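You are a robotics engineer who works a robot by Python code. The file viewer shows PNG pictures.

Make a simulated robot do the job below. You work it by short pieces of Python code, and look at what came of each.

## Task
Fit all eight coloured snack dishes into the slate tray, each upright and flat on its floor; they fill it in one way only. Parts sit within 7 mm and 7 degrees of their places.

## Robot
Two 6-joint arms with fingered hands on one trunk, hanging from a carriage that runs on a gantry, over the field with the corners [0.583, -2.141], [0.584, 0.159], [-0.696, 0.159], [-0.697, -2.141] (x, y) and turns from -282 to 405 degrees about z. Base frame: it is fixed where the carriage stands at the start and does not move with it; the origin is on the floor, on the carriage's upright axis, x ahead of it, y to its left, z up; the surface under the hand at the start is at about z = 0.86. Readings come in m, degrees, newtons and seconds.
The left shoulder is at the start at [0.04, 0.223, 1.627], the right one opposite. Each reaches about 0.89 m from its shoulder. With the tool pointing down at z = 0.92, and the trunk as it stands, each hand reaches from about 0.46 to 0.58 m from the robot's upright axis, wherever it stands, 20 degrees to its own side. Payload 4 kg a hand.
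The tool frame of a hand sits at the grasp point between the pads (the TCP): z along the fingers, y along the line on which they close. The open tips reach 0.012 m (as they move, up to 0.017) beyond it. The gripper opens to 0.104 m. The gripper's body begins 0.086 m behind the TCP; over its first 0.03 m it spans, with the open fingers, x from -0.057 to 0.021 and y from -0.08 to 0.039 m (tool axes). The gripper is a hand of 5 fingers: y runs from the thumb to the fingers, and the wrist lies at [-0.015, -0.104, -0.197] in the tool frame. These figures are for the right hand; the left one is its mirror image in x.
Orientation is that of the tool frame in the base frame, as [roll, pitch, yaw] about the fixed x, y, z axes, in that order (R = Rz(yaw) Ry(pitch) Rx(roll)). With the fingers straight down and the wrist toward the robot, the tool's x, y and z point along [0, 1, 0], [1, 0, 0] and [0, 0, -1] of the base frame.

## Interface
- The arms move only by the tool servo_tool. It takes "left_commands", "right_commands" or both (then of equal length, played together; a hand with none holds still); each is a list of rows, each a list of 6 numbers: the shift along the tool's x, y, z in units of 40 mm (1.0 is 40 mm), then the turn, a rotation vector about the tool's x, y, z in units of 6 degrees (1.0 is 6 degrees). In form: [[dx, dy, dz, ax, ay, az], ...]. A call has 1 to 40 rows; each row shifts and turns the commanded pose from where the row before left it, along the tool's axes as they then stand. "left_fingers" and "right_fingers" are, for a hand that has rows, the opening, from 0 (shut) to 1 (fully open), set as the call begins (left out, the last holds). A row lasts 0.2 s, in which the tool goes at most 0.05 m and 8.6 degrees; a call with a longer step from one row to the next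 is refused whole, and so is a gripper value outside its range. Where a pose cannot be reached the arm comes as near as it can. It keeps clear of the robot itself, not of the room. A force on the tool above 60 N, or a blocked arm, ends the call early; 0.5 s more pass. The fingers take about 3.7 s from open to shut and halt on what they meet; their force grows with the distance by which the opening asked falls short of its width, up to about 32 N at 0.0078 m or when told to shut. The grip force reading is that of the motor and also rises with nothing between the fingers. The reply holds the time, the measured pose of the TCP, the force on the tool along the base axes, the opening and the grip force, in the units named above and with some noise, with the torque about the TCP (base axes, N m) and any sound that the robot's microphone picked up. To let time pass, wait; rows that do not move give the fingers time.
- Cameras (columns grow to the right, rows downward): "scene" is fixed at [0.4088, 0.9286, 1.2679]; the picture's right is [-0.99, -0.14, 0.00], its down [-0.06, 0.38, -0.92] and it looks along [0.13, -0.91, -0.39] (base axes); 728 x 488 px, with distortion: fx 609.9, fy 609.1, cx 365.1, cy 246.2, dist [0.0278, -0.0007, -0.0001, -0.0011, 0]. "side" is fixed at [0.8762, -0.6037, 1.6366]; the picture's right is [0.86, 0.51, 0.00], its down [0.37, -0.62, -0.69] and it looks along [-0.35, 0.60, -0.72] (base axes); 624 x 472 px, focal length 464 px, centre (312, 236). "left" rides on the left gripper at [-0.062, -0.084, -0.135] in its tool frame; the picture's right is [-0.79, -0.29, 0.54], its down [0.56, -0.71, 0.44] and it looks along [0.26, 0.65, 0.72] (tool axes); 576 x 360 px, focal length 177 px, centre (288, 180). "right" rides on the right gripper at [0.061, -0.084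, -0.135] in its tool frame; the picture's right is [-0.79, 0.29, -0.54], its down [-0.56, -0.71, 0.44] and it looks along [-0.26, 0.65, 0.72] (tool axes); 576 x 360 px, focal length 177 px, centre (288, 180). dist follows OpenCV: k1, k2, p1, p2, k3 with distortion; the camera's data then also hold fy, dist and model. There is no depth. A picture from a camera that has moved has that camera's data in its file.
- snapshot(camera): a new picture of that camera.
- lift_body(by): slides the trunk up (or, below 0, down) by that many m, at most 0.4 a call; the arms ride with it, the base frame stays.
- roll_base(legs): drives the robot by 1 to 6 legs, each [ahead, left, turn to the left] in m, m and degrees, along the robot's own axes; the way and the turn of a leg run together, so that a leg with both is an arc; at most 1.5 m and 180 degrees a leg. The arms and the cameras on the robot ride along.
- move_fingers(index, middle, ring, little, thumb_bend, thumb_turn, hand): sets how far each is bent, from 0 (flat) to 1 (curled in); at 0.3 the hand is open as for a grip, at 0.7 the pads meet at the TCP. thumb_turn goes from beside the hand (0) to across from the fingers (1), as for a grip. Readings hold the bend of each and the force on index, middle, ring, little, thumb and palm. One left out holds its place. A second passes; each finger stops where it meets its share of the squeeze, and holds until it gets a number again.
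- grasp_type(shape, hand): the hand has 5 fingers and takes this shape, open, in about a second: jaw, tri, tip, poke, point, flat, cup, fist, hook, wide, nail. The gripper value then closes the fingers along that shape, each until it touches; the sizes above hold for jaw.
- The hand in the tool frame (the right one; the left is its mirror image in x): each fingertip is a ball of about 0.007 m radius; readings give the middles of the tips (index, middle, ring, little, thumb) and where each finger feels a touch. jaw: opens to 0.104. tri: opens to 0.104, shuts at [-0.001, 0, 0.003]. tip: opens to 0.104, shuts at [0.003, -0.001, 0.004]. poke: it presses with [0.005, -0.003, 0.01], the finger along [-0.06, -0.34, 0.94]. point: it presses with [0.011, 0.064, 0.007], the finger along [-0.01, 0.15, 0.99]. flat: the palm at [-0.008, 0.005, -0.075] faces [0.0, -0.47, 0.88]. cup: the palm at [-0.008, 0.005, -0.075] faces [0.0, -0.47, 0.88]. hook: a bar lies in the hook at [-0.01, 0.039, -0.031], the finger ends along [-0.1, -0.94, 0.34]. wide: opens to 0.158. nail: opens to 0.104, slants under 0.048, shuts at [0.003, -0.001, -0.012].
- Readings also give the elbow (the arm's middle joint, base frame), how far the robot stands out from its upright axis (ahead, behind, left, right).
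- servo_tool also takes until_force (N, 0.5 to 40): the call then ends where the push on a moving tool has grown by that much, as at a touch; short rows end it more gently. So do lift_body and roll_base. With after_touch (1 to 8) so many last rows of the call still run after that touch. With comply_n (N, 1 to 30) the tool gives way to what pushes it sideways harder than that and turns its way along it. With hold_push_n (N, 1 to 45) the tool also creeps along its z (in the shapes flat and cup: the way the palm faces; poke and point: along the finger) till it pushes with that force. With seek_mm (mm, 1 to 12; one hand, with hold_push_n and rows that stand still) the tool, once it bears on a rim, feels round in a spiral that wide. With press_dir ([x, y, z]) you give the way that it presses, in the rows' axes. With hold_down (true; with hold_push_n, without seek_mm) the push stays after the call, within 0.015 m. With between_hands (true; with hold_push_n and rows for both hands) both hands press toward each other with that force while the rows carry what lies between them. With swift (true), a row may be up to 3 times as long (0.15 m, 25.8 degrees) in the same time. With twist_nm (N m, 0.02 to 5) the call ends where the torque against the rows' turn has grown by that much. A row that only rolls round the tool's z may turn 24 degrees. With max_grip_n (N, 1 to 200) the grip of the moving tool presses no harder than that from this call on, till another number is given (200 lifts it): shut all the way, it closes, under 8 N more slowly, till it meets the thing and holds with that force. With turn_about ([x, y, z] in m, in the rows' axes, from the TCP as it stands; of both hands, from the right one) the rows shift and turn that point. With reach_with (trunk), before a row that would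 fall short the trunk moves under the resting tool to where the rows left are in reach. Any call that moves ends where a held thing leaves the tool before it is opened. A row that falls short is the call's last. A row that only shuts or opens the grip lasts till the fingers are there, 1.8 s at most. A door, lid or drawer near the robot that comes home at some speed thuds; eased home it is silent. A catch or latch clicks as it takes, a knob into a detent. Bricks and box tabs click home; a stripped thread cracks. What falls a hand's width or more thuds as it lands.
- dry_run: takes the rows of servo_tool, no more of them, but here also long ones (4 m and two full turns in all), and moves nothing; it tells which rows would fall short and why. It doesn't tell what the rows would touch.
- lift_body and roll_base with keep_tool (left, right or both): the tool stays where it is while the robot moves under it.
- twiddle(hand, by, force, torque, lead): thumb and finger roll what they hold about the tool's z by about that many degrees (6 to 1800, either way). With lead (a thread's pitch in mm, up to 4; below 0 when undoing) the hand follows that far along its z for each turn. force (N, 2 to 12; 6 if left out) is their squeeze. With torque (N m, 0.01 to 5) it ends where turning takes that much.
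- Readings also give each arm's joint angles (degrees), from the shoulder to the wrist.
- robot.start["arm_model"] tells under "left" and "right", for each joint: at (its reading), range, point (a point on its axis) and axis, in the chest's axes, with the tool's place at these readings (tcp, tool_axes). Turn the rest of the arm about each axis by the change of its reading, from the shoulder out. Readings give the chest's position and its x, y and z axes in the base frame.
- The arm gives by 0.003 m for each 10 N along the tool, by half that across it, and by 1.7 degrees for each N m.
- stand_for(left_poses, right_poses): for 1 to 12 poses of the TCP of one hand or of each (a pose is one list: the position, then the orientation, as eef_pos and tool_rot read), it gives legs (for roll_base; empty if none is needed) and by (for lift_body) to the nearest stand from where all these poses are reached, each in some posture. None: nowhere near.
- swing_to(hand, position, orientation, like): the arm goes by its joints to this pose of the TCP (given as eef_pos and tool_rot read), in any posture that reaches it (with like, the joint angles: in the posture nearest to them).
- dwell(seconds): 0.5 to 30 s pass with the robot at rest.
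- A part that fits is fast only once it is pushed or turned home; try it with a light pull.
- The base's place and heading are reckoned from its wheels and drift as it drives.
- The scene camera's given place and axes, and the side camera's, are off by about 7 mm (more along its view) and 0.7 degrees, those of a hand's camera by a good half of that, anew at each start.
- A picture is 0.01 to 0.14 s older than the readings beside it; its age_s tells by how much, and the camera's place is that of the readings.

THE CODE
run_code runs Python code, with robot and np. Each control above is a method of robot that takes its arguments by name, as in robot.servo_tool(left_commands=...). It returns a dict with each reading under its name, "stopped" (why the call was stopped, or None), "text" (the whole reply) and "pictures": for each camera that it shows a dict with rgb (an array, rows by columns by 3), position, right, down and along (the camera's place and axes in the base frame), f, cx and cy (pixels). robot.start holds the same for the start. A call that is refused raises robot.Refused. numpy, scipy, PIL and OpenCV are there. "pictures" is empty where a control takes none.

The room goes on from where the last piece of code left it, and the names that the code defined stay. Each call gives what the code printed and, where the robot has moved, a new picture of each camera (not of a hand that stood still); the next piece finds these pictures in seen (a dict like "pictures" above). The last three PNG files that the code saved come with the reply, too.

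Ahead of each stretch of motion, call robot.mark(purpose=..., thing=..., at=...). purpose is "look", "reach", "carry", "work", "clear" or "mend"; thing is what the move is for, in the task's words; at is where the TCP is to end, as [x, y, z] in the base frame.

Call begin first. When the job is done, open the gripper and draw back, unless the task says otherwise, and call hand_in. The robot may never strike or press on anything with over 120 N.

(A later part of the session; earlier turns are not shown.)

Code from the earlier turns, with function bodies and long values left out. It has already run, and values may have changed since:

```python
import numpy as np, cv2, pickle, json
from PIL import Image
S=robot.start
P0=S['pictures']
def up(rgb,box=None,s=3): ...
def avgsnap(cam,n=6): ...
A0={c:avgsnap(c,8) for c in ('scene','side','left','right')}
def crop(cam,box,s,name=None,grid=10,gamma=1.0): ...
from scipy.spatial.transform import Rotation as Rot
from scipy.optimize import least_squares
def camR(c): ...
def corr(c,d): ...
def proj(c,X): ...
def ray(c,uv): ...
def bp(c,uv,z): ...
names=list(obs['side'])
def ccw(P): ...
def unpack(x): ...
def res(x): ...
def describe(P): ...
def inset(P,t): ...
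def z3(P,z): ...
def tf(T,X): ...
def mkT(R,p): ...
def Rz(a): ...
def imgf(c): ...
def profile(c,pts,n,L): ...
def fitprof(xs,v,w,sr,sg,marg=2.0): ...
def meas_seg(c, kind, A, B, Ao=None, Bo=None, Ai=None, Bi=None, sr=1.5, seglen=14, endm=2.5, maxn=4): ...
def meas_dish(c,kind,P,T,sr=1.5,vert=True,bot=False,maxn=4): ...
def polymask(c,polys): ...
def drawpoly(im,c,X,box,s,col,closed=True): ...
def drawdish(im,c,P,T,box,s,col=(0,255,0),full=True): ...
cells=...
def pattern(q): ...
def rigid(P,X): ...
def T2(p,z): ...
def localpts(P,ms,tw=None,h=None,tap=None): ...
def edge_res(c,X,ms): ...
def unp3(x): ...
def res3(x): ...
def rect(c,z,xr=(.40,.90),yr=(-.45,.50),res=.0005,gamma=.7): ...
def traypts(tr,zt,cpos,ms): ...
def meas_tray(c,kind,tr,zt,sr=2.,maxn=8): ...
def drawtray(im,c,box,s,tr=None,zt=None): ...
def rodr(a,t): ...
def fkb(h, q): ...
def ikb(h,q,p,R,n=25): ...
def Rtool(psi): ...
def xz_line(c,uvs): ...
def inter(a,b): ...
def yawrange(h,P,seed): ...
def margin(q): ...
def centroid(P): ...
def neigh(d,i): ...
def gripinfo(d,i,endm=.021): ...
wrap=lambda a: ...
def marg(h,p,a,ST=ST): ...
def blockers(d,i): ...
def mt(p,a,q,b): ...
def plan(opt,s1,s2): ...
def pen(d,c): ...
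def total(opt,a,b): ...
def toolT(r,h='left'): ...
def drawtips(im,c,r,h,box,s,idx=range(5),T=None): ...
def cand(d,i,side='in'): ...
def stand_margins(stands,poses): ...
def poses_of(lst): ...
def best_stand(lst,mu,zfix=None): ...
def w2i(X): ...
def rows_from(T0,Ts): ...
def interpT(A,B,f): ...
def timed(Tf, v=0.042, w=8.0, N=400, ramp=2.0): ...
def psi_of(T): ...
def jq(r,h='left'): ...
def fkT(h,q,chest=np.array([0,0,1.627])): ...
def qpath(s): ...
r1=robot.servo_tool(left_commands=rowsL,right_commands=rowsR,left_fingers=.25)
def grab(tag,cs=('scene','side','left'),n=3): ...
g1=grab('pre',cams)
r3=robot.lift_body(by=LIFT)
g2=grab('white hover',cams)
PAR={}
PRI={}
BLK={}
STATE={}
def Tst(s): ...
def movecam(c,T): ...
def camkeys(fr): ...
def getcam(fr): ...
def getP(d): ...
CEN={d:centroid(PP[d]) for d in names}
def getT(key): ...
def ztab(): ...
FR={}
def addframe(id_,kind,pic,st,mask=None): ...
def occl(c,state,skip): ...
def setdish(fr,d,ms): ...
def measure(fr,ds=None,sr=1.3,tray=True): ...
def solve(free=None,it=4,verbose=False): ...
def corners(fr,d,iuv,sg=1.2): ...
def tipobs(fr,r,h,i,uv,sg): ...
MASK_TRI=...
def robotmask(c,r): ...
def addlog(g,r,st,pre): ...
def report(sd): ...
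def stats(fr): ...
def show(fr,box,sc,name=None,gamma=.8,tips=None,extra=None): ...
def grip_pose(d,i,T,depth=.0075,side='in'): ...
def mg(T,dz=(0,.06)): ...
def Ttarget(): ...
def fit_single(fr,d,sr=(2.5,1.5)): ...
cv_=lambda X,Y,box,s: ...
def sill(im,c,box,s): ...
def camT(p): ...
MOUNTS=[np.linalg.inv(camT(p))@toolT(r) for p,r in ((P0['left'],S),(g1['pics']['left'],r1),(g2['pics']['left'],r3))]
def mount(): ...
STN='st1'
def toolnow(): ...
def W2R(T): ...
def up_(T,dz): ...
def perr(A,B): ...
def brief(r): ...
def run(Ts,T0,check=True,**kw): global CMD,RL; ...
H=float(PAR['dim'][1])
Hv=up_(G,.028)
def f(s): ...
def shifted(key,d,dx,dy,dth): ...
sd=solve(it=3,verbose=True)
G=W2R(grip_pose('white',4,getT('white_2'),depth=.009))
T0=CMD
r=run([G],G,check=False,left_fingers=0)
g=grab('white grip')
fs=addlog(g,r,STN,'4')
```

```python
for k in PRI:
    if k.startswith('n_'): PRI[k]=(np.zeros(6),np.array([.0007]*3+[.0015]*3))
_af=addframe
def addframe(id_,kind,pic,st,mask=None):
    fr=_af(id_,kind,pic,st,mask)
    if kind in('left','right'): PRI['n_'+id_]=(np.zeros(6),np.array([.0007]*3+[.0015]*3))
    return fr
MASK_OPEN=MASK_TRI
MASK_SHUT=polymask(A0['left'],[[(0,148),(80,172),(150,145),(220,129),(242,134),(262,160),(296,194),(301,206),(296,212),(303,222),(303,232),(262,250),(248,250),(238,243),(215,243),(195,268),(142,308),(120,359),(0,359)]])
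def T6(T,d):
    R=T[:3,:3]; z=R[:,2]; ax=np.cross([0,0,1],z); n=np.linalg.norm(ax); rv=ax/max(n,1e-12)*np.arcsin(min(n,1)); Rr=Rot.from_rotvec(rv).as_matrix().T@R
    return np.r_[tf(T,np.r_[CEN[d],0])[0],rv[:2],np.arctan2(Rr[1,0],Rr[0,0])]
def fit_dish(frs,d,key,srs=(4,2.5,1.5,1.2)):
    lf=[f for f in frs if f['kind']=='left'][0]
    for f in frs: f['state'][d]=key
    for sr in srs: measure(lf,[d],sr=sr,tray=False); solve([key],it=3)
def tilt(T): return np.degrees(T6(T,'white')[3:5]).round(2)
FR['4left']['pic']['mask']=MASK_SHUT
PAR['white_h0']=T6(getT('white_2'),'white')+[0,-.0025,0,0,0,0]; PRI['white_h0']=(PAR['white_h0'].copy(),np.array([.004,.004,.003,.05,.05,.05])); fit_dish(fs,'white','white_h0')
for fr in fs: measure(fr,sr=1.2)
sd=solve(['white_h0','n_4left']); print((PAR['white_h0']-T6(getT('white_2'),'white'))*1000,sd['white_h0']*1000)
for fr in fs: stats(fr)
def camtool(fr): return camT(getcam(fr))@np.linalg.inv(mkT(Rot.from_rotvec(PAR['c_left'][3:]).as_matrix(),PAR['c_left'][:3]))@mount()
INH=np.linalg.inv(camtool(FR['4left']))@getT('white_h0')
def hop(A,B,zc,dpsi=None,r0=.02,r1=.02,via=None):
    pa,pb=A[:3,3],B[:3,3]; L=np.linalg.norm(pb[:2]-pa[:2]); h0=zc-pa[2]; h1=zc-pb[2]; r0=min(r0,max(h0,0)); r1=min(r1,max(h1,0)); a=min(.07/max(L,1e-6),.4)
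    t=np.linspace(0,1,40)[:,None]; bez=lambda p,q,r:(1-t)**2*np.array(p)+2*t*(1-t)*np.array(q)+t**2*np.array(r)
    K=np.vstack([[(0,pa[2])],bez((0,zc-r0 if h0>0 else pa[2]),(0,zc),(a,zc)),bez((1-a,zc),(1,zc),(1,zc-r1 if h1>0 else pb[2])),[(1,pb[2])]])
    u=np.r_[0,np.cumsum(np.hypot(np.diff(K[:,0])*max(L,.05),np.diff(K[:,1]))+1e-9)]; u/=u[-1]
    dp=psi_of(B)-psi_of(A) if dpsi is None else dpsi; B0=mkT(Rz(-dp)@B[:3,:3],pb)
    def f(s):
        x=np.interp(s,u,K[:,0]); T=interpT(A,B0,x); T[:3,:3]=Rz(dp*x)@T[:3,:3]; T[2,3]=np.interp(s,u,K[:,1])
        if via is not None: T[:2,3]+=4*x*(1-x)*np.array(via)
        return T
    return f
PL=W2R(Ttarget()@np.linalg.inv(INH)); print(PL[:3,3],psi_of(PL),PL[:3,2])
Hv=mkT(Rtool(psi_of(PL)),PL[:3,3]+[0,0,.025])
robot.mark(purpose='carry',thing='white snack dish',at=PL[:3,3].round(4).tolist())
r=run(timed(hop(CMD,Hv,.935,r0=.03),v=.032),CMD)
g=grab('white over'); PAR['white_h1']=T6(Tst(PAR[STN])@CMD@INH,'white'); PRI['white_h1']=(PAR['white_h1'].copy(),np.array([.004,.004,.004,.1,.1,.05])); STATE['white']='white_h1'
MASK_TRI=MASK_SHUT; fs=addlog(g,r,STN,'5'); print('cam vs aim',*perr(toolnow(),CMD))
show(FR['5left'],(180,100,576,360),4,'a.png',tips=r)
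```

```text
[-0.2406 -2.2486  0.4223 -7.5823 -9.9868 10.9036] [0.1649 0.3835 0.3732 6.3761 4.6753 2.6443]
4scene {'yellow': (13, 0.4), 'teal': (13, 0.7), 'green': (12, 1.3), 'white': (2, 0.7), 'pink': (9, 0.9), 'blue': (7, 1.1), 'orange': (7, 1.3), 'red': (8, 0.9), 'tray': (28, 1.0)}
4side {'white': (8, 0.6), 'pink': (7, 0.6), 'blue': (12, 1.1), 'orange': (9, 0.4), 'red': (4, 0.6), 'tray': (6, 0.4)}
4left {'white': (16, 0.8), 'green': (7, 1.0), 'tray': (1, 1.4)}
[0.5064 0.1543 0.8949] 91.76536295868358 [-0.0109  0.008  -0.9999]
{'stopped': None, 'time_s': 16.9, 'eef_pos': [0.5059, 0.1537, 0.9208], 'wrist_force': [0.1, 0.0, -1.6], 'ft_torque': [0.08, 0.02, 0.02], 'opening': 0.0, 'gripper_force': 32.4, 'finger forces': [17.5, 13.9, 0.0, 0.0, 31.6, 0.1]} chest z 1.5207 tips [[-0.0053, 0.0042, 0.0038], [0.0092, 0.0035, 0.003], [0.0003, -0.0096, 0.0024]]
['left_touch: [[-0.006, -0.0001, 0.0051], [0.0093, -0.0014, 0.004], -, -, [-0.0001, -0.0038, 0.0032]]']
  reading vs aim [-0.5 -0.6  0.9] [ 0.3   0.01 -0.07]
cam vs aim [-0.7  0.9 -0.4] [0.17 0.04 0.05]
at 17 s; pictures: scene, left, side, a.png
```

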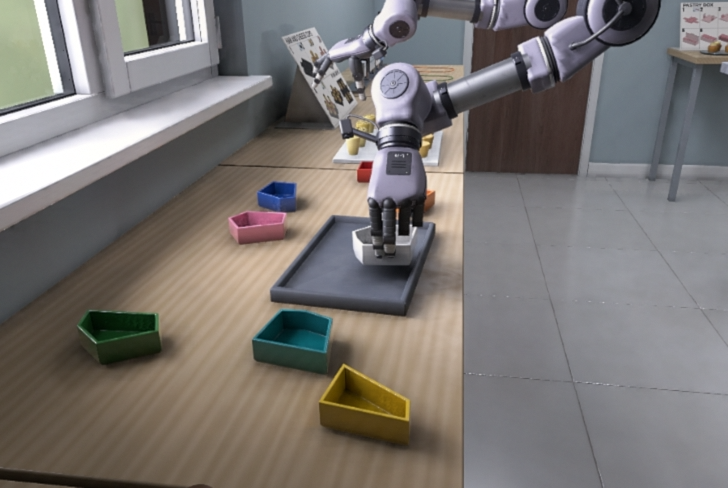

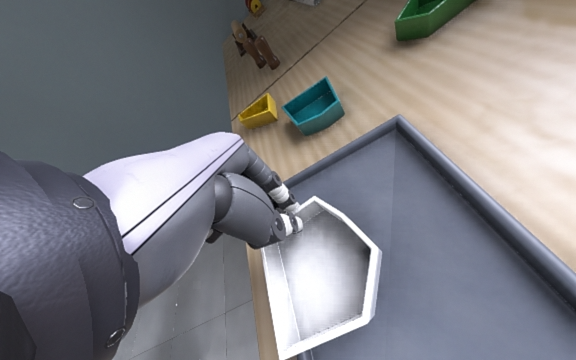

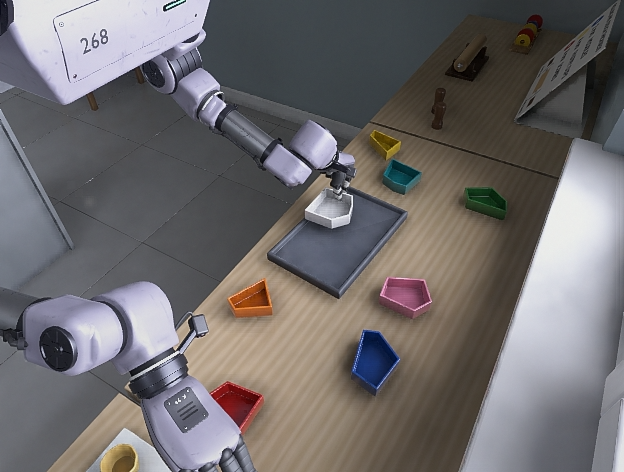

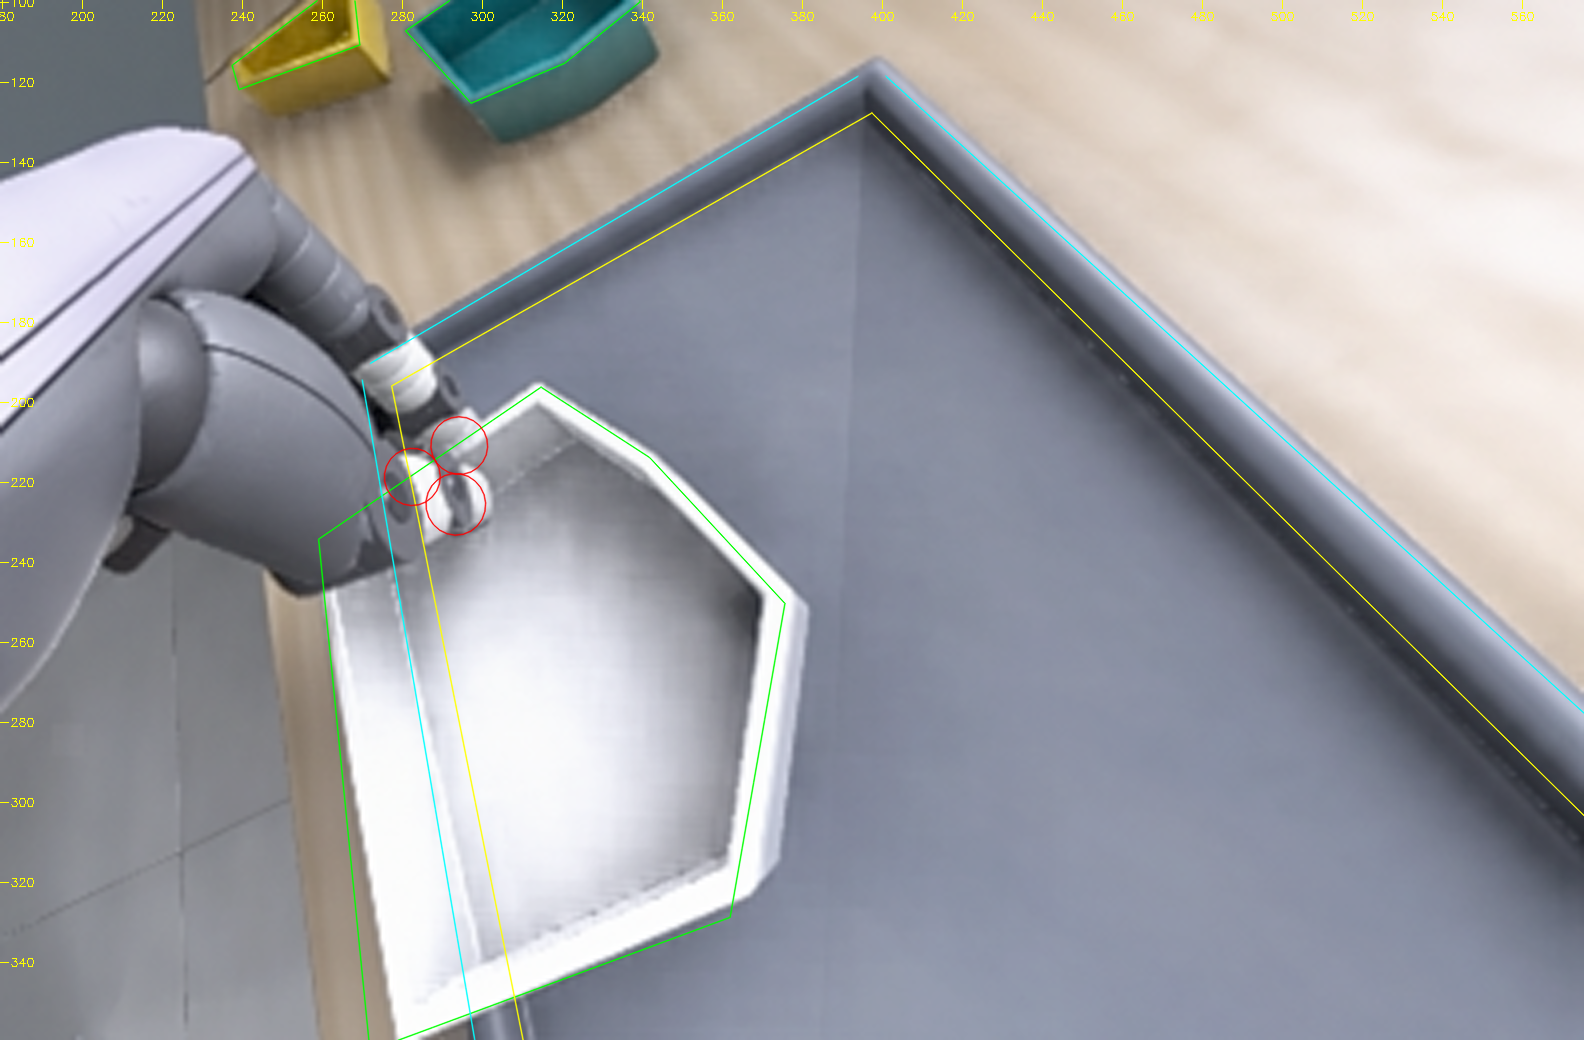

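```python
_mt=meas_tray
def meas_tray(*a,**k): return [m for m in _mt(*a,**k) if m[0]!='tfloor']
def manual_tray(fr,t,i,uvs,sg=.5):
    c=getcam(fr); ms=[]
    for uv in uvs:
        f=np.linspace(0,1,400); X=traypts(PAR['TR'],ztab(),c['position'],[(t,i,a) for a in f]); U=proj(c,X); dd=np.linalg.norm(U-uv,axis=1); dd[(X-c['position'])@c['along']<.01]=1e9; k=min(np.argmin(dd),398); d=U[k+1]-U[k]; d/=np.linalg.norm(d); ms.append((t,i,f[k],np.array(uv),np.array([-d[1],d[0]])))
    def fn():
        c=getcam(fr); return edge_res(c,traypts(PAR['TR'],ztab(),c['position'],ms),ms)*.25/sg
    BLK[fr['id'],f'{t}{i}']=(camkeys(fr)+['TR','zr','dim'],fn,ms)
manual_tray(FR['5left'],'tfloor',0,[cv_(x,y,(180,100),4) for x,y in ((1060,315),(1124,379),(1350,608),(1575,834))])
manual_tray(FR['5left'],'tfloor',2,[cv_(x,y,(180,100),4) for x,y in ((529,1003),(536,1036))])
manual_tray(FR['2left'],'tfloor',2,[cv_(x,y,(150,230),8) for x,y in ((272,470),(232,750),(195,1020))])
manual_tray(FR['0right'],'tfloor',0,[cv_(x,y,(70,30),7) for x,y in ((335,800),(620,990),(810,1115))])
manual_tray(FR['0right'],'tfloor',3,[cv_(x,y,(0,20),4) for x,y in ((598,1193),(710,1052))])
manual_tray(FR['0left'],'tfloor',3,[cv_(x,y,(320,50),6) for x,y in ((1250,246),(1520,350))])
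corners(FR['5left'],'white',[(4,cv_(539,382,(180,100),4)),(2,cv_(790,590,(180,100),4)),(1,cv_(752,895,(180,100),4))],2.); solve(['white_h1']); BLK.pop(('5left','white','cor'))
fit_dish(fs,'white','white_h1',(3,2,1.2))
BLK.pop(('3side','white')); FR['3side']['state'].pop('white')
for sr in (1.8,1.2):
    for fr in FR.values(): measure(fr,sr=sr if fr['id'][0]=='5' else 1.2)
    sd=solve(it=3,verbose=True)
report(sd)
for fr in fs: stats(fr)
print({k:b[1]().round(1).tolist() for k,b in BLK.items() if k[1].startswith('tfloor')})
print((PAR['white_h1']-T6(Ttarget(),'white'))*1000,sd['white_h1']*1000,PAR['n_5left']*1000)
show(FR['5left'],(220,70,576,360),4,'a.png'); Image.fromarray(np.hstack([show(FR['5side'],(280,170,380,250),8),show(FR['5scene'],(340,210,440,290),8)])).save('b.png')
```

```text
n 1490 mad 0.4906455226237971
n 1499 mad 0.5105456131377533
zr [890.6] +- [0.5]
dim [ 2.9 31.4] +- [0.1 0.3]
TR [547.8  78.3 -86.9  87.1 143.6   6.3  21.4   8.1] +- [0.4 0.5 1.4 0.4 0.5 0.4 0.4 0.8]
c_left [-1.3  0.5 -4.8  5.3  2.1  4.9] +- [0.5 0.5 0.5 1.2 1.2 1.2]
st1 [ 0.1  0.6 -0.3] +- [0.8 0.8 1.5]
Q [ 86.4101 142.1887   4.0263]
5scene {'yellow': (13, 0.4), 'teal': (13, 0.4), 'green': (12, 1.4), 'white': (2, 1.2), 'pink': (9, 0.6), 'blue': (7, 1.0), 'orange': (1, 0.9), 'red': (1, 0.2), 'tray': (17, 0.4)}
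5side {'yellow': (6, 0.3), 'teal': (8, 0.5), 'green': (9, 0.8), 'white': (8, 2.2), 'pink': (7, 0.4), 'blue': (12, 1.1), 'orange': (9, 0.2), 'red': (4, 0.6), 'tray': (11, 0.4)}
5left {'tfloor0': (4, 0.4), 'tfloor2': (2, 6.8), 'white': (17, 0.5), 'yellow': (7, 0.7), 'teal': (9, 0.7), 'green': (4, 1.5), 'tray': (8, 0.6)}
{('5left', 'tfloor0'): [-0.1, -0.3, -0.2, -0.8], ('5left', 'tfloor2'): [6.7, 6.9], ('2left', 'tfloor2'): [-1.0, -0.2, 0.9], ('0right', 'tfloor0'): [-0.4, -2.0, -3.5], ('0right', 'tfloor3'): [7.0, 3.5], ('0left', 'tfloor3'): [3.5, 2.5]}
[  1.4896  -2.5768  25.5032  66.2003 -22.0615  36.0261] [0.4321 0.5776 0.5442 6.4532 5.1927 3.3704] [ 0.177   0.7195 -0.6762  0.7813  0.9244 -1.1747]
at 17 s; pictures: a.png, b.png
```

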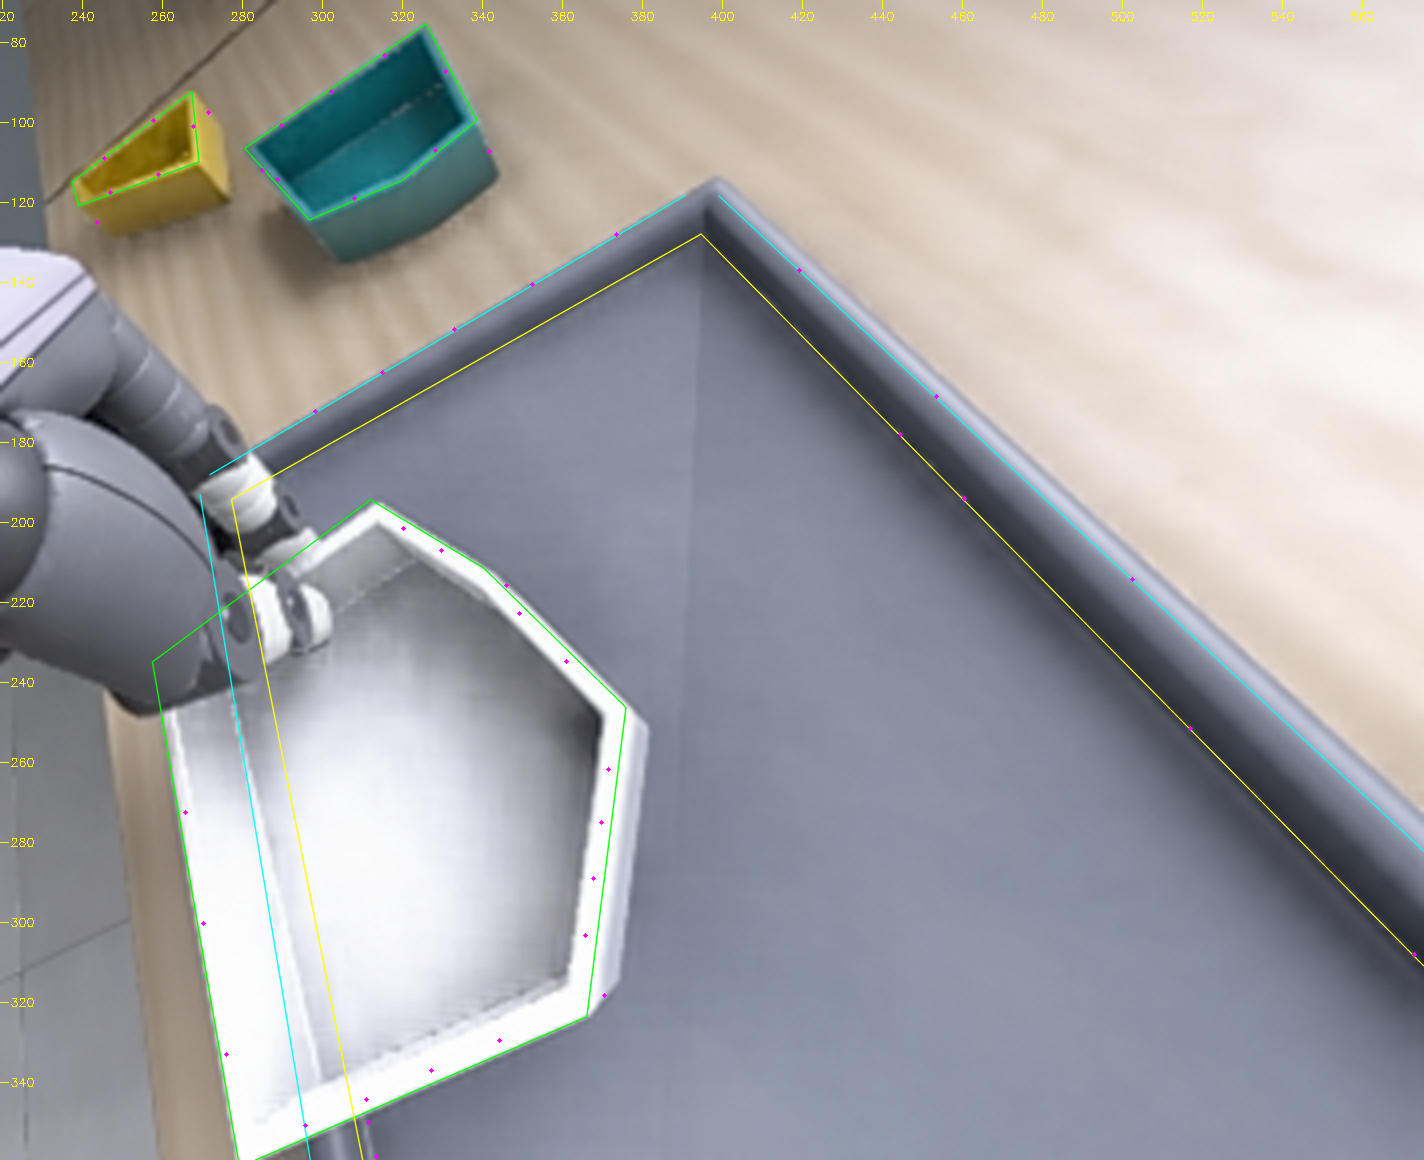

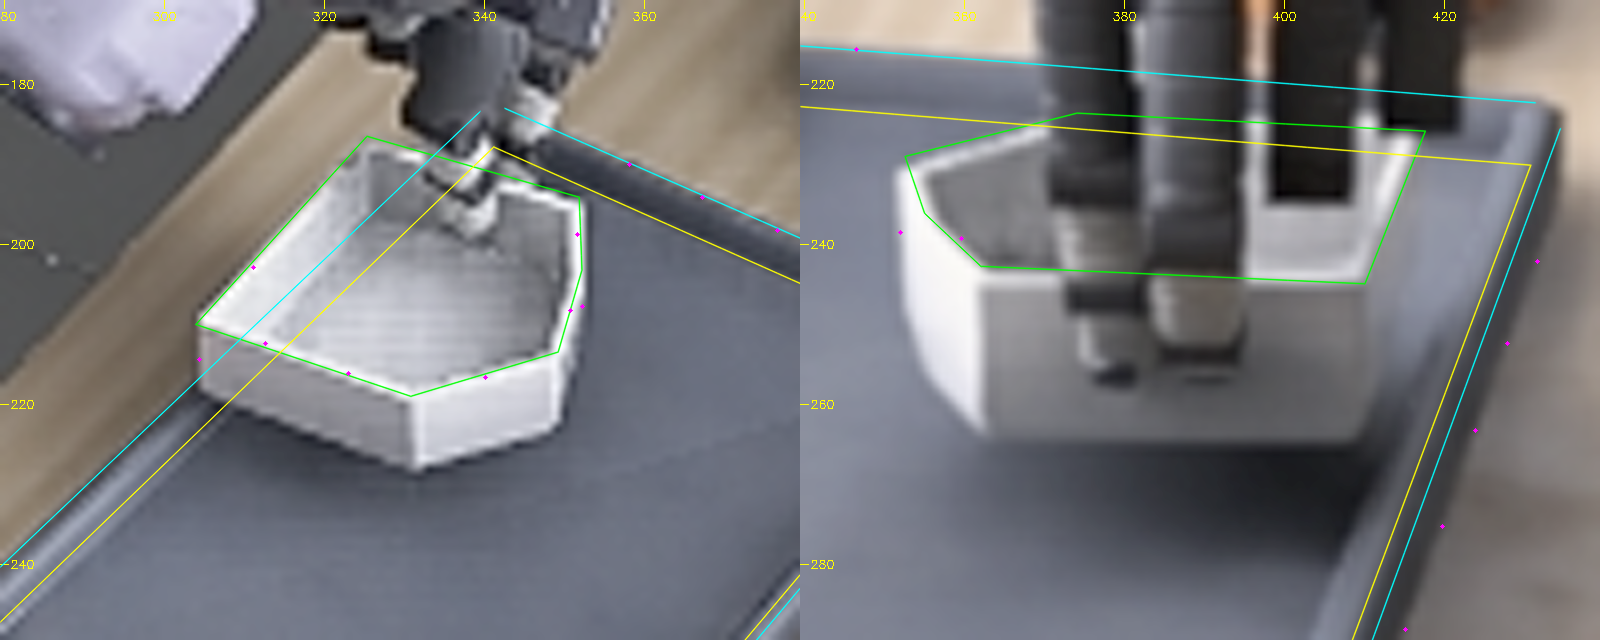

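```python
def robotmask(c,r):
    m=np.zeros(c['rgb'].shape[:2],np.uint8); Tc=mkT(np.array(r['chest axes']).T,r['chest position'])
    for h in ('left','right'):
        T=toolT(r,h); sx=1 if h=='right' else -1; tips=np.array(r[h+'_fingertips']); caps=[]
        for i in range(4):
            mid=np.array([[.012,-.01,-.031,-.05][i]*sx,max(tips[i][1],.0)+.022,-.04 if i<3 else -.05]); caps+=[(tips[i],mid,.008),(mid,[mid[0],.025,-.085],.011)]
        mid=tips[4]+[0,-.022,-.03]; caps+=[(tips[4],mid,.009),(mid,[0,-.04,-.1],.015),([-.017*sx,-.01,-.105],[-.015*sx,-.104,-.197],.042),([0,-.08,-.17],[.07*sx,-.09,-.145],.015)]
        caps=[(tf(T,np.array(a))[0],tf(T,np.array(b))[0],rr) for a,b,rr in caps]; PT=tf(Tc,fkb(h,jq(r,h)[None])[3][0]); caps+=[(PT[1],PT[2],.05),(PT[2],PT[3],.055),(PT[3],PT[4],.05),(PT[4],PT[5],.05)]
        for a,b,rr in caps:
            X=np.linspace(a,b,14); z=(X-c['position'])@c['along']
            for u,zz in zip(proj(c,X),z):
                if zz>.1 and abs(u).max()<3000: cv2.circle(m,(int(round(u[0])),int(round(u[1]))),int(round(rr*c['f']/zz)),1,-1)
    return m>0
for k in ('5scene','5side'): FR[k]['pic']['mask']=robotmask(getcam(FR[k]),RL)
for fr in fs: BLK.pop((fr['id'],'white'),None)
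corners(FR['5left'],'white',[(4,cv_(376,500,(220,70),4)),(2,cv_(627,706,(220,70),4)),(1,cv_(588,1018,(220,70),4))],.7)
corners(FR['5side'],'white',[(i,cv_(x,y,(280,170),8)) for i,x,y in ((5,364,139),(4,583,202),(2,560,353),(1,414,399),(0,197,323))],.4)
corners(FR['5scene'],'white',[(i,cv_(x-800,y,(340,210),8)) for i,x,y in ((2,896,166),(4,976,285),(5,1364,284))],.4)
solve(['white_h1']); print((PAR['white_h1']-T6(Ttarget(),'white'))*1000)
for _ in range(2):
    for fr in fs: measure(fr,['white'],sr=.9,tray=False)
    sd=solve(['white_h1','n_5left']); print((PAR['white_h1']-T6(Ttarget(),'white'))*1000,sd['white_h1']*1000)
for fr in fs: stats(fr)
ex=lambda im,c,b,s:drawdish(im,c,getP('white'),getT('white_h1'),b,s)
Image.fromarray(np.hstack([show(FR['5left'],(245,185,395,360),4,extra=ex),show(FR['5side'],(298,175,358,245),10,extra=ex),show(FR['5scene'],(345,210,425,280),10,extra=ex)])).save('a.png')
# wall cross-sections: each view's rays painted into the (u,z) plane
def section(fr,i,f0,f1):
    c=getcam(fr); tr=PAR['TR']; T=T2(tr[:3],ztab()); n=np.array([(1,0),(0,1),(-1,0),(0,-1)][i]); e=np.array([-n[1],n[0]]); a=tr[3+i%2]; b=tr[4-i%2]
    U,Z=np.meshgrid(np.arange(-.012,.018,.0001),np.arange(.027,-.003,-.0001)); acc=[]
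    for f in np.linspace(f0,f1,25):
        X=tf(T,np.c_[(a+U.ravel())[:,None]*n+e*b*(2*f-1),Z.ravel()]); uv=proj(c,X).reshape(*U.shape,2).astype(np.float32); acc.append(cv2.remap(imgf(c),uv[...,0],uv[...,1],cv2.INTER_CUBIC,borderMode=cv2.BORDER_REPLICATE))
    im=(255*np.clip(np.mean(acc,0)/255,0,1)**.7).astype(np.uint8); cv2.rectangle(im,(120,int(270-tr[6]*1e4)),(int(120+tr[5]*1e4),270),(255,0,0),1); cv2.line(im,(0,int(270-tr[7]*1e4)),(120,int(270-tr[7]*1e4)),(255,0,0),1); cv2.putText(im,f"{fr['id']} {i}",(5,15),0,.5,(255,255,0),1); return im
L_=[('0right',3,.55,.85),('0right',0,.15,.5),('0left',1,.2,.8),('0left',2,.1,.4),('0left',3,.65,.9),('1right',3,.2,.8),('2left',2,.1,.4),('2left',0,.6,.85),('5left',0,.5,.8),('1side',0,.2,.8),('1side',2,.2,.8),('1side',3,.2,.8),('1side',1,.2,.8),('1scene',2,.2,.8),('1scene',0,.2,.8)]
ims=[section(FR[k],i,a,b) for k,i,a,b in L_]; Image.fromarray(np.vstack([np.hstack(ims[5*j:5*j+5]) for j in range(3)])).save('b.png')
```

```text
[ 1.91   -2.4489 25.0534 41.8193  5.1537 40.1971]
[ 1.8564 -2.0711 24.2799 47.2183 -6.6788 41.35  ] [0.12   0.22   0.2035 5.0989 3.9639 2.6388]
[ 1.7871 -2.0185 24.1952 49.0641 -9.081  39.8884] [0.1209 0.2196 0.2023 4.9668 3.8814 2.1852]
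5scene {'yellow': (13, 0.4), 'teal': (13, 0.4), 'green': (12, 1.4), 'pink': (9, 0.6), 'blue': (7, 1.0), 'orange': (1, 0.9), 'red': (1, 0.2), 'tray': (17, 0.4), 'white': (3, 1.3)}
5side {'yellow': (6, 0.3), 'teal': (8, 0.5), 'green': (9, 0.8), 'pink': (7, 0.4), 'blue': (12, 1.1), 'orange': (9, 0.2), 'red': (4, 0.6), 'tray': (11, 0.4), 'white': (9, 1.2)}
5left {'tfloor0': (4, 0.6), 'tfloor2': (2, 8.0), 'yellow': (7, 0.8), 'teal': (9, 0.7), 'green': (4, 1.5), 'tray': (8, 0.7), 'white': (17, 0.7)}
at 17 s; pictures: a.png, b.png
```

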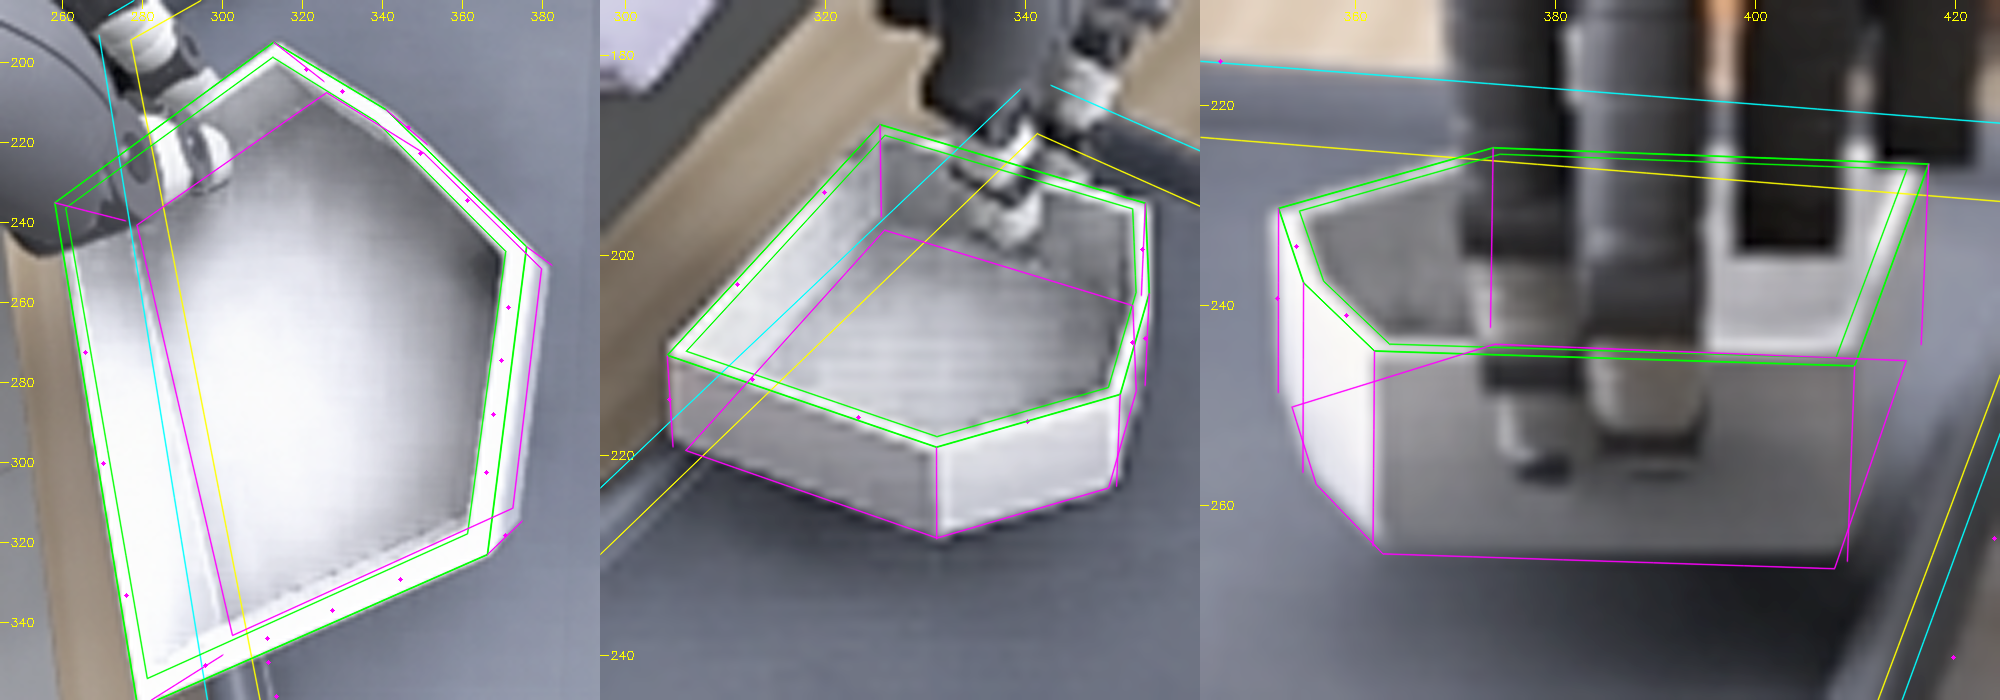

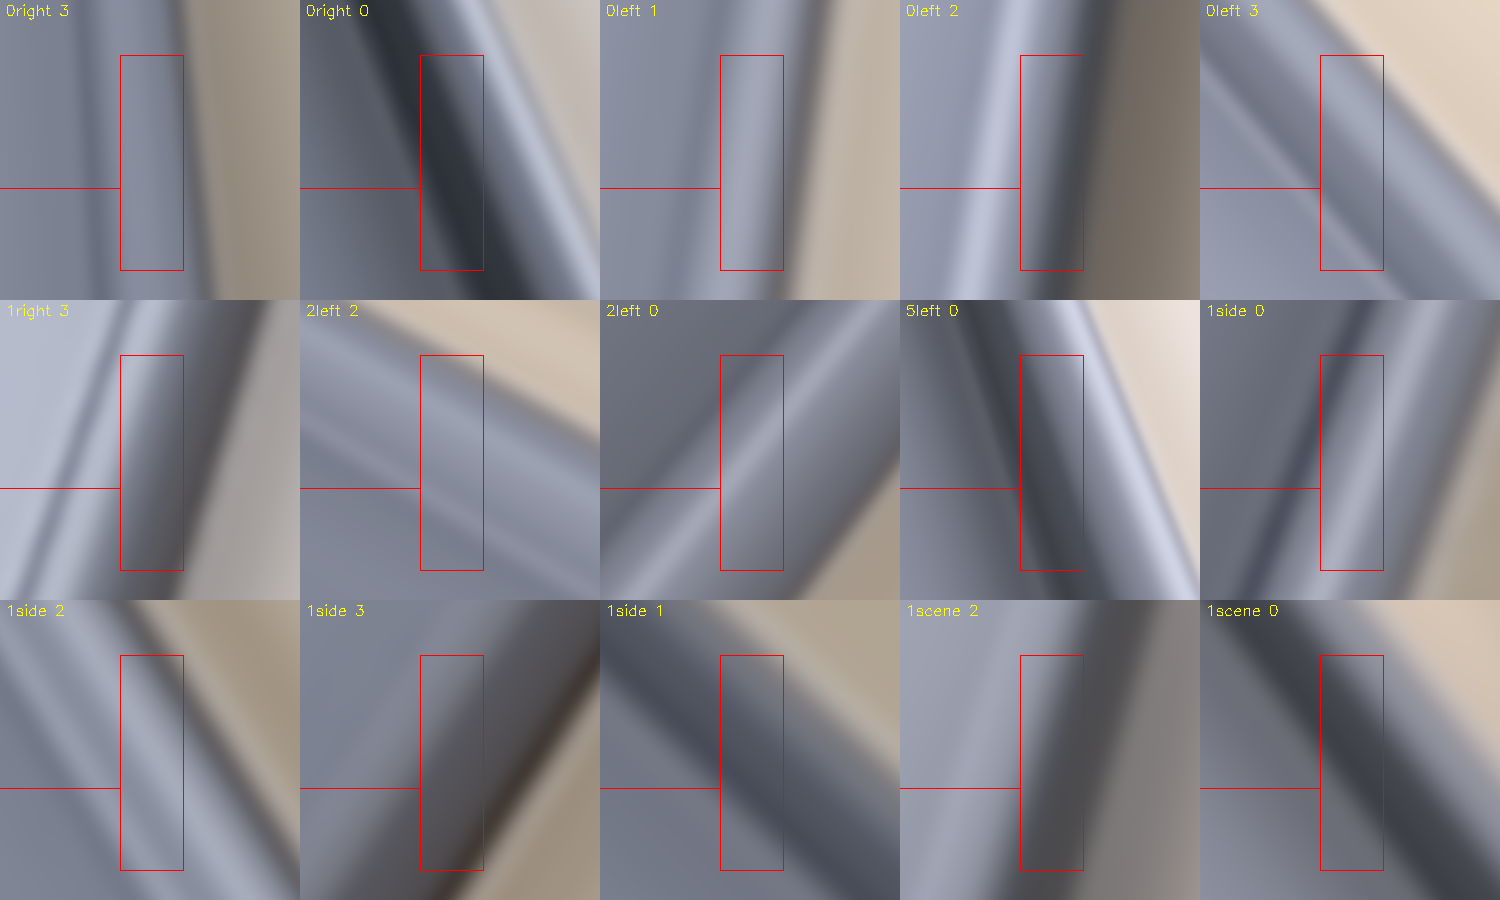

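```python
for k in [k for k in BLK if k[1].startswith('tfloor')]: BLK.pop(k)
PAR['TR'][3:5]-=.0085-PAR['TR'][5]; PAR['TR'][5]=.0085; PAR['TR'][7]=.008
PRI['TR']=(PAR['TR'].copy(),np.array([.02,.02,.05,.005,.005,.0002,.003,.002]))
def make_targets(g):
    PP=pattern(PAR['Q'])
    def placed(x): return {d:(PP[d]-CEN[d])@Rz(np.degrees(x[3*k+2]))[:2,:2].T+CEN[d]+x[3*k:3*k+2] for k,d in enumerate(names)}
    def f(x):
        X=placed(x); r=[]
        for d in names:
            v=cells[d].split(); n=len(v)
            for i in range(n):
                o=neigh(d,i); pts=X[d][[i,(i+1)%n]]
                if o=='tray':
                    ax=int(np.argmin(abs(pts[0]-pts[1]))); r+=list(abs(pts[:,ax])-x[24+ax])
                else:
                    w=cells[o].split(); a,b=X[o][w.index(v[i])],X[o][w.index(v[(i+1)%n])]; e=(b-a)/np.linalg.norm(b-a); r+=list((pts-a)@[-e[1],e[0]]-g)
        return np.array(r)*1000
    s=least_squares(f,np.r_[np.zeros(24),.084,.139],x_scale=.001); x=s.x; out={}
    for k,d in enumerate(names):
        R=Rz(np.degrees(x[3*k+2])); c=np.r_[CEN[d],0]; out[d]=mkT(R,c-R@c+np.r_[x[3*k:3*k+2],0])
    print('extent',x[24:]*1000,'res',abs(s.fun).max()); return out
TG=make_targets(.0033)
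def target(d): return Ttarget()@TG[d]
_ms=meas_seg; SEGL=[14]
def meas_seg(*a,**k):
    k.setdefault('seglen',SEGL[0])
    if SEGL[0]<14 and k.get('maxn',4)>1: k['maxn']=7
    return _ms(*a,**k)
def measure_held(fs,d,sr=1.0):
    for fr in fs:
        c=getcam(fr); SEGL[0]=14 if fr['kind']=='left' else 7
        try: ms=meas_dish(c,fr['kind'],getP(d),getT(fr['state'][d]),sr=sr,bot=fr['kind']=='scene')
        finally: SEGL[0]=14
        setdish(fr,d,ms)
        if ms:
            b=BLK[fr['id'],d]; w=.55 if fr['kind']=='left' else .8; BLK[fr['id'],d]=(b[0],(lambda f=b[1],w=w:f()*w),ms)
def offs(key,d):
    e=T6(getT(key),d)-T6(target(d),d); return 'dxyz mm',(e[:3]*1000).round(1),'tilt',np.degrees(e[3:5]).round(1),'yaw',round(float(wrap(np.degrees(e[5]))),1)
for sr in (1.5,1.2,1.):
    measure_held(fs,'white',sr); sd=solve(['white_h1','n_5left','TR']); print(*offs('white_h1','white'))
for fr in fs: stats(fr)
print(PAR['TR']*1000)
def showheld(fs,d,name='a.png',pad=.03):
    ims=[]
    for fr in fs:
        c=getcam(fr); T=getT(fr['state'][d]); U=proj(c,tf(T,np.vstack([z3(getP(d),0),z3(getP(d),-H)]))); cen=(U.max(0)+U.min(0))/2; half=(U.max(0)-U.min(0)).max()/2+pad*c['f']/np.linalg.norm(tf(T,np.r_[CEN[d],0])[0]-c['position'])
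        h,w=c['rgb'].shape[:2]; half=int(min(half,h//2)); x0=int(np.clip(cen[0]-half,0,w-2*half)); y0=int(np.clip(cen[1]-half,0,h-2*half))
        im=show(fr,(x0,y0,x0+2*half,y0+2*half),600/(2*half),extra=lambda im,c,b,s:drawdish(im,c,getP(d),T,b,s)); ims.append(cv2.resize(im,(600,600)))
    Image.fromarray(np.hstack(ims)).save(name)
showheld(fs,'white',pad=.01)
```

```text
extent [ 84.0458 139.1005] res 0.15550887217968823
dxyz mm [ 1.7 -2.  24.7] tilt [3.4 0.1] yaw 2.3
dxyz mm [ 1.6 -2.  24.7] tilt [3.4 0.3] yaw 2.3
dxyz mm [ 1.7 -2.  24.6] tilt [3.4 0.2] yaw 2.3
5scene {'yellow': (13, 0.4), 'teal': (13, 0.4), 'green': (12, 1.4), 'pink': (9, 0.6), 'blue': (7, 1.0), 'orange': (1, 0.9), 'red': (1, 0.2), 'tray': (17, 0.4), 'white': (10, 0.8)}
5side {'yellow': (6, 0.3), 'teal': (8, 0.5), 'green': (9, 0.8), 'pink': (7, 0.4), 'blue': (12, 1.1), 'orange': (9, 0.2), 'red': (4, 0.6), 'tray': (11, 0.4), 'white': (12, 0.7)}
5left {'yellow': (7, 0.7), 'teal': (9, 0.7), 'green': (4, 1.5), 'tray': (8, 1.0), 'white': (17, 0.7)}
[547.8054  78.3017 -87.4492  84.9356 141.4884   8.5142  21.8929   8.    ]
at 17 s; pictures: a.png
```

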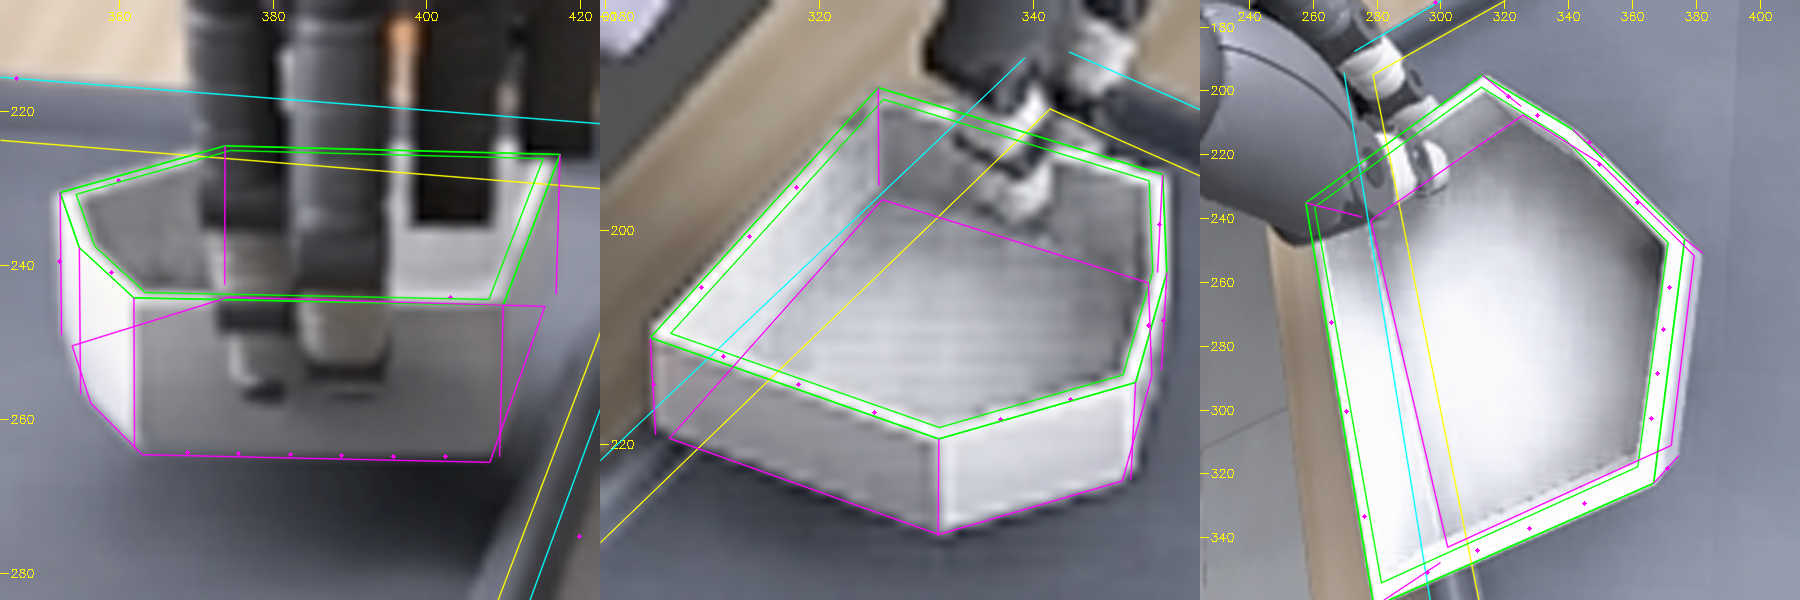

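```python
def place(d,key,over=.003,bias=(0,0),corr_dz=.006,uf=3.):
    Tg=target(d).copy(); Tg[:2,3]+=bias; Ts_=Tst(PAR[STN]); Tc=getT(key); PLc=np.linalg.inv(Ts_)@Tg@np.linalg.inv(Tc)@Ts_@CMD
    h=(T6(Tc,d)-T6(Tg,d))[2]; A=up_(PLc,h-corr_dz); Ts=[interpT(CMD,A,.5),A]; z=h-corr_dz
    while z>-over+1e-6:
        z=max(z-(min(.005,max(z-.002,.0012)) if z>.002 else .0012),-over); Ts.append(up_(PLc,z))
    robot.mark(purpose='carry',thing=d+' snack dish',at=PLc[:3,3].round(4).tolist())
    r=run(Ts,CMD,until_force=uf); print('  vs place',*perr(toolT(r),PLc),*perr(toolnow(),PLc)); return r,PLc
def lookheld(d,tag,key,T,r,sg=(.003,.003,.003,.06,.06,.05),srs=(3,2,1.2)):
    global MASK_TRI
    g=grab(d+tag); PAR[key]=T6(T,d); PRI[key]=(PAR[key].copy(),np.array(sg)); STATE[d]=key; MASK_TRI=MASK_SHUT; fs=addlog(g,r,STN,tag)
    lf=fs[2]; others=[o for o in names if o!=d]
    for sr in (2,1.2): measure(lf,others,sr=sr); solve(['n_'+lf['id']],it=2) if any(k[0]==lf['id'] for k in BLK) else None
    fit_dish(fs,d,key,srs)
    for sr in (1.6,1.2,1.): measure_held(fs,d,sr); sd=solve([key,'n_'+lf['id']],it=3)
    for fr in fs: stats(fr)
    print('n',(PAR['n_'+lf['id']]*1000).round(1),'sd',(sd[key]*1000).round(1)); return fs
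r,PLc=place('white','white_h1',over=.005)
fs=lookheld('white','6','white_h2',target('white'),r); print(*offs('white_h2','white')); showheld(fs,'white',pad=.015)
```

```text
{'stopped': "stopped in row 6 (left hand): the force on the tool changed by as much as was asked; the commanded pose now lies on the row's line, as far along as the tool got", 'time_s': 18.6, 'eef_pos': [0.5068, 0.1553, 0.9024], 'wrist_force': [2.3, -1.7, -1.4], 'ft_torque': [0.05, -0.04, 0.03], 'opening': 0.0, 'gripper_force': 32.0, 'finger forces': [18.5, 12.9, 0.0, 0.0, 32.2, 0.0]} chest z 1.5207 tips [[-0.0053, 0.0042, 0.0038], [0.0092, 0.0035, 0.003], [-0.0008, -0.0087, 0.0026]]
['left_touch: [[-0.0066, 0.0004, 0.0047], [0.0095, -0.0009, 0.0038], -, -, [-0.0003, -0.003, 0.0031]]', "stopped in row 6 (left hand): the force on the tool changed by as much as was asked; the commanded pose now lies on the row's line, as far along as the tool got"]
  reading vs aim [ 0.1 -0.8 14.9] [-0.02  0.   -0.15]
  vs place [ 0.1 -0.8  9.9] [-0.02  0.   -0.15] [0.5 0.4 8.7] [-0.08 -0.16 -0.16]
6scene {'white': (3, 1.0)}
6side {'white': (13, 1.4)}
6left {'yellow': (7, 0.6), 'teal': (10, 1.0), 'green': (1, 1.0), 'tray': (8, 0.9), 'white': (15, 1.0)}
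n [ 0.2  1.3 -0.3 -0.1  0.1 -1. ] sd [0.2 0.3 0.3 8.1 9.1 4.5]
dxyz mm [2.3 0.5 5.3] tilt [2.2 1.4] yaw 1.7
at 19 s; pictures: scene, left, side, a.png
```

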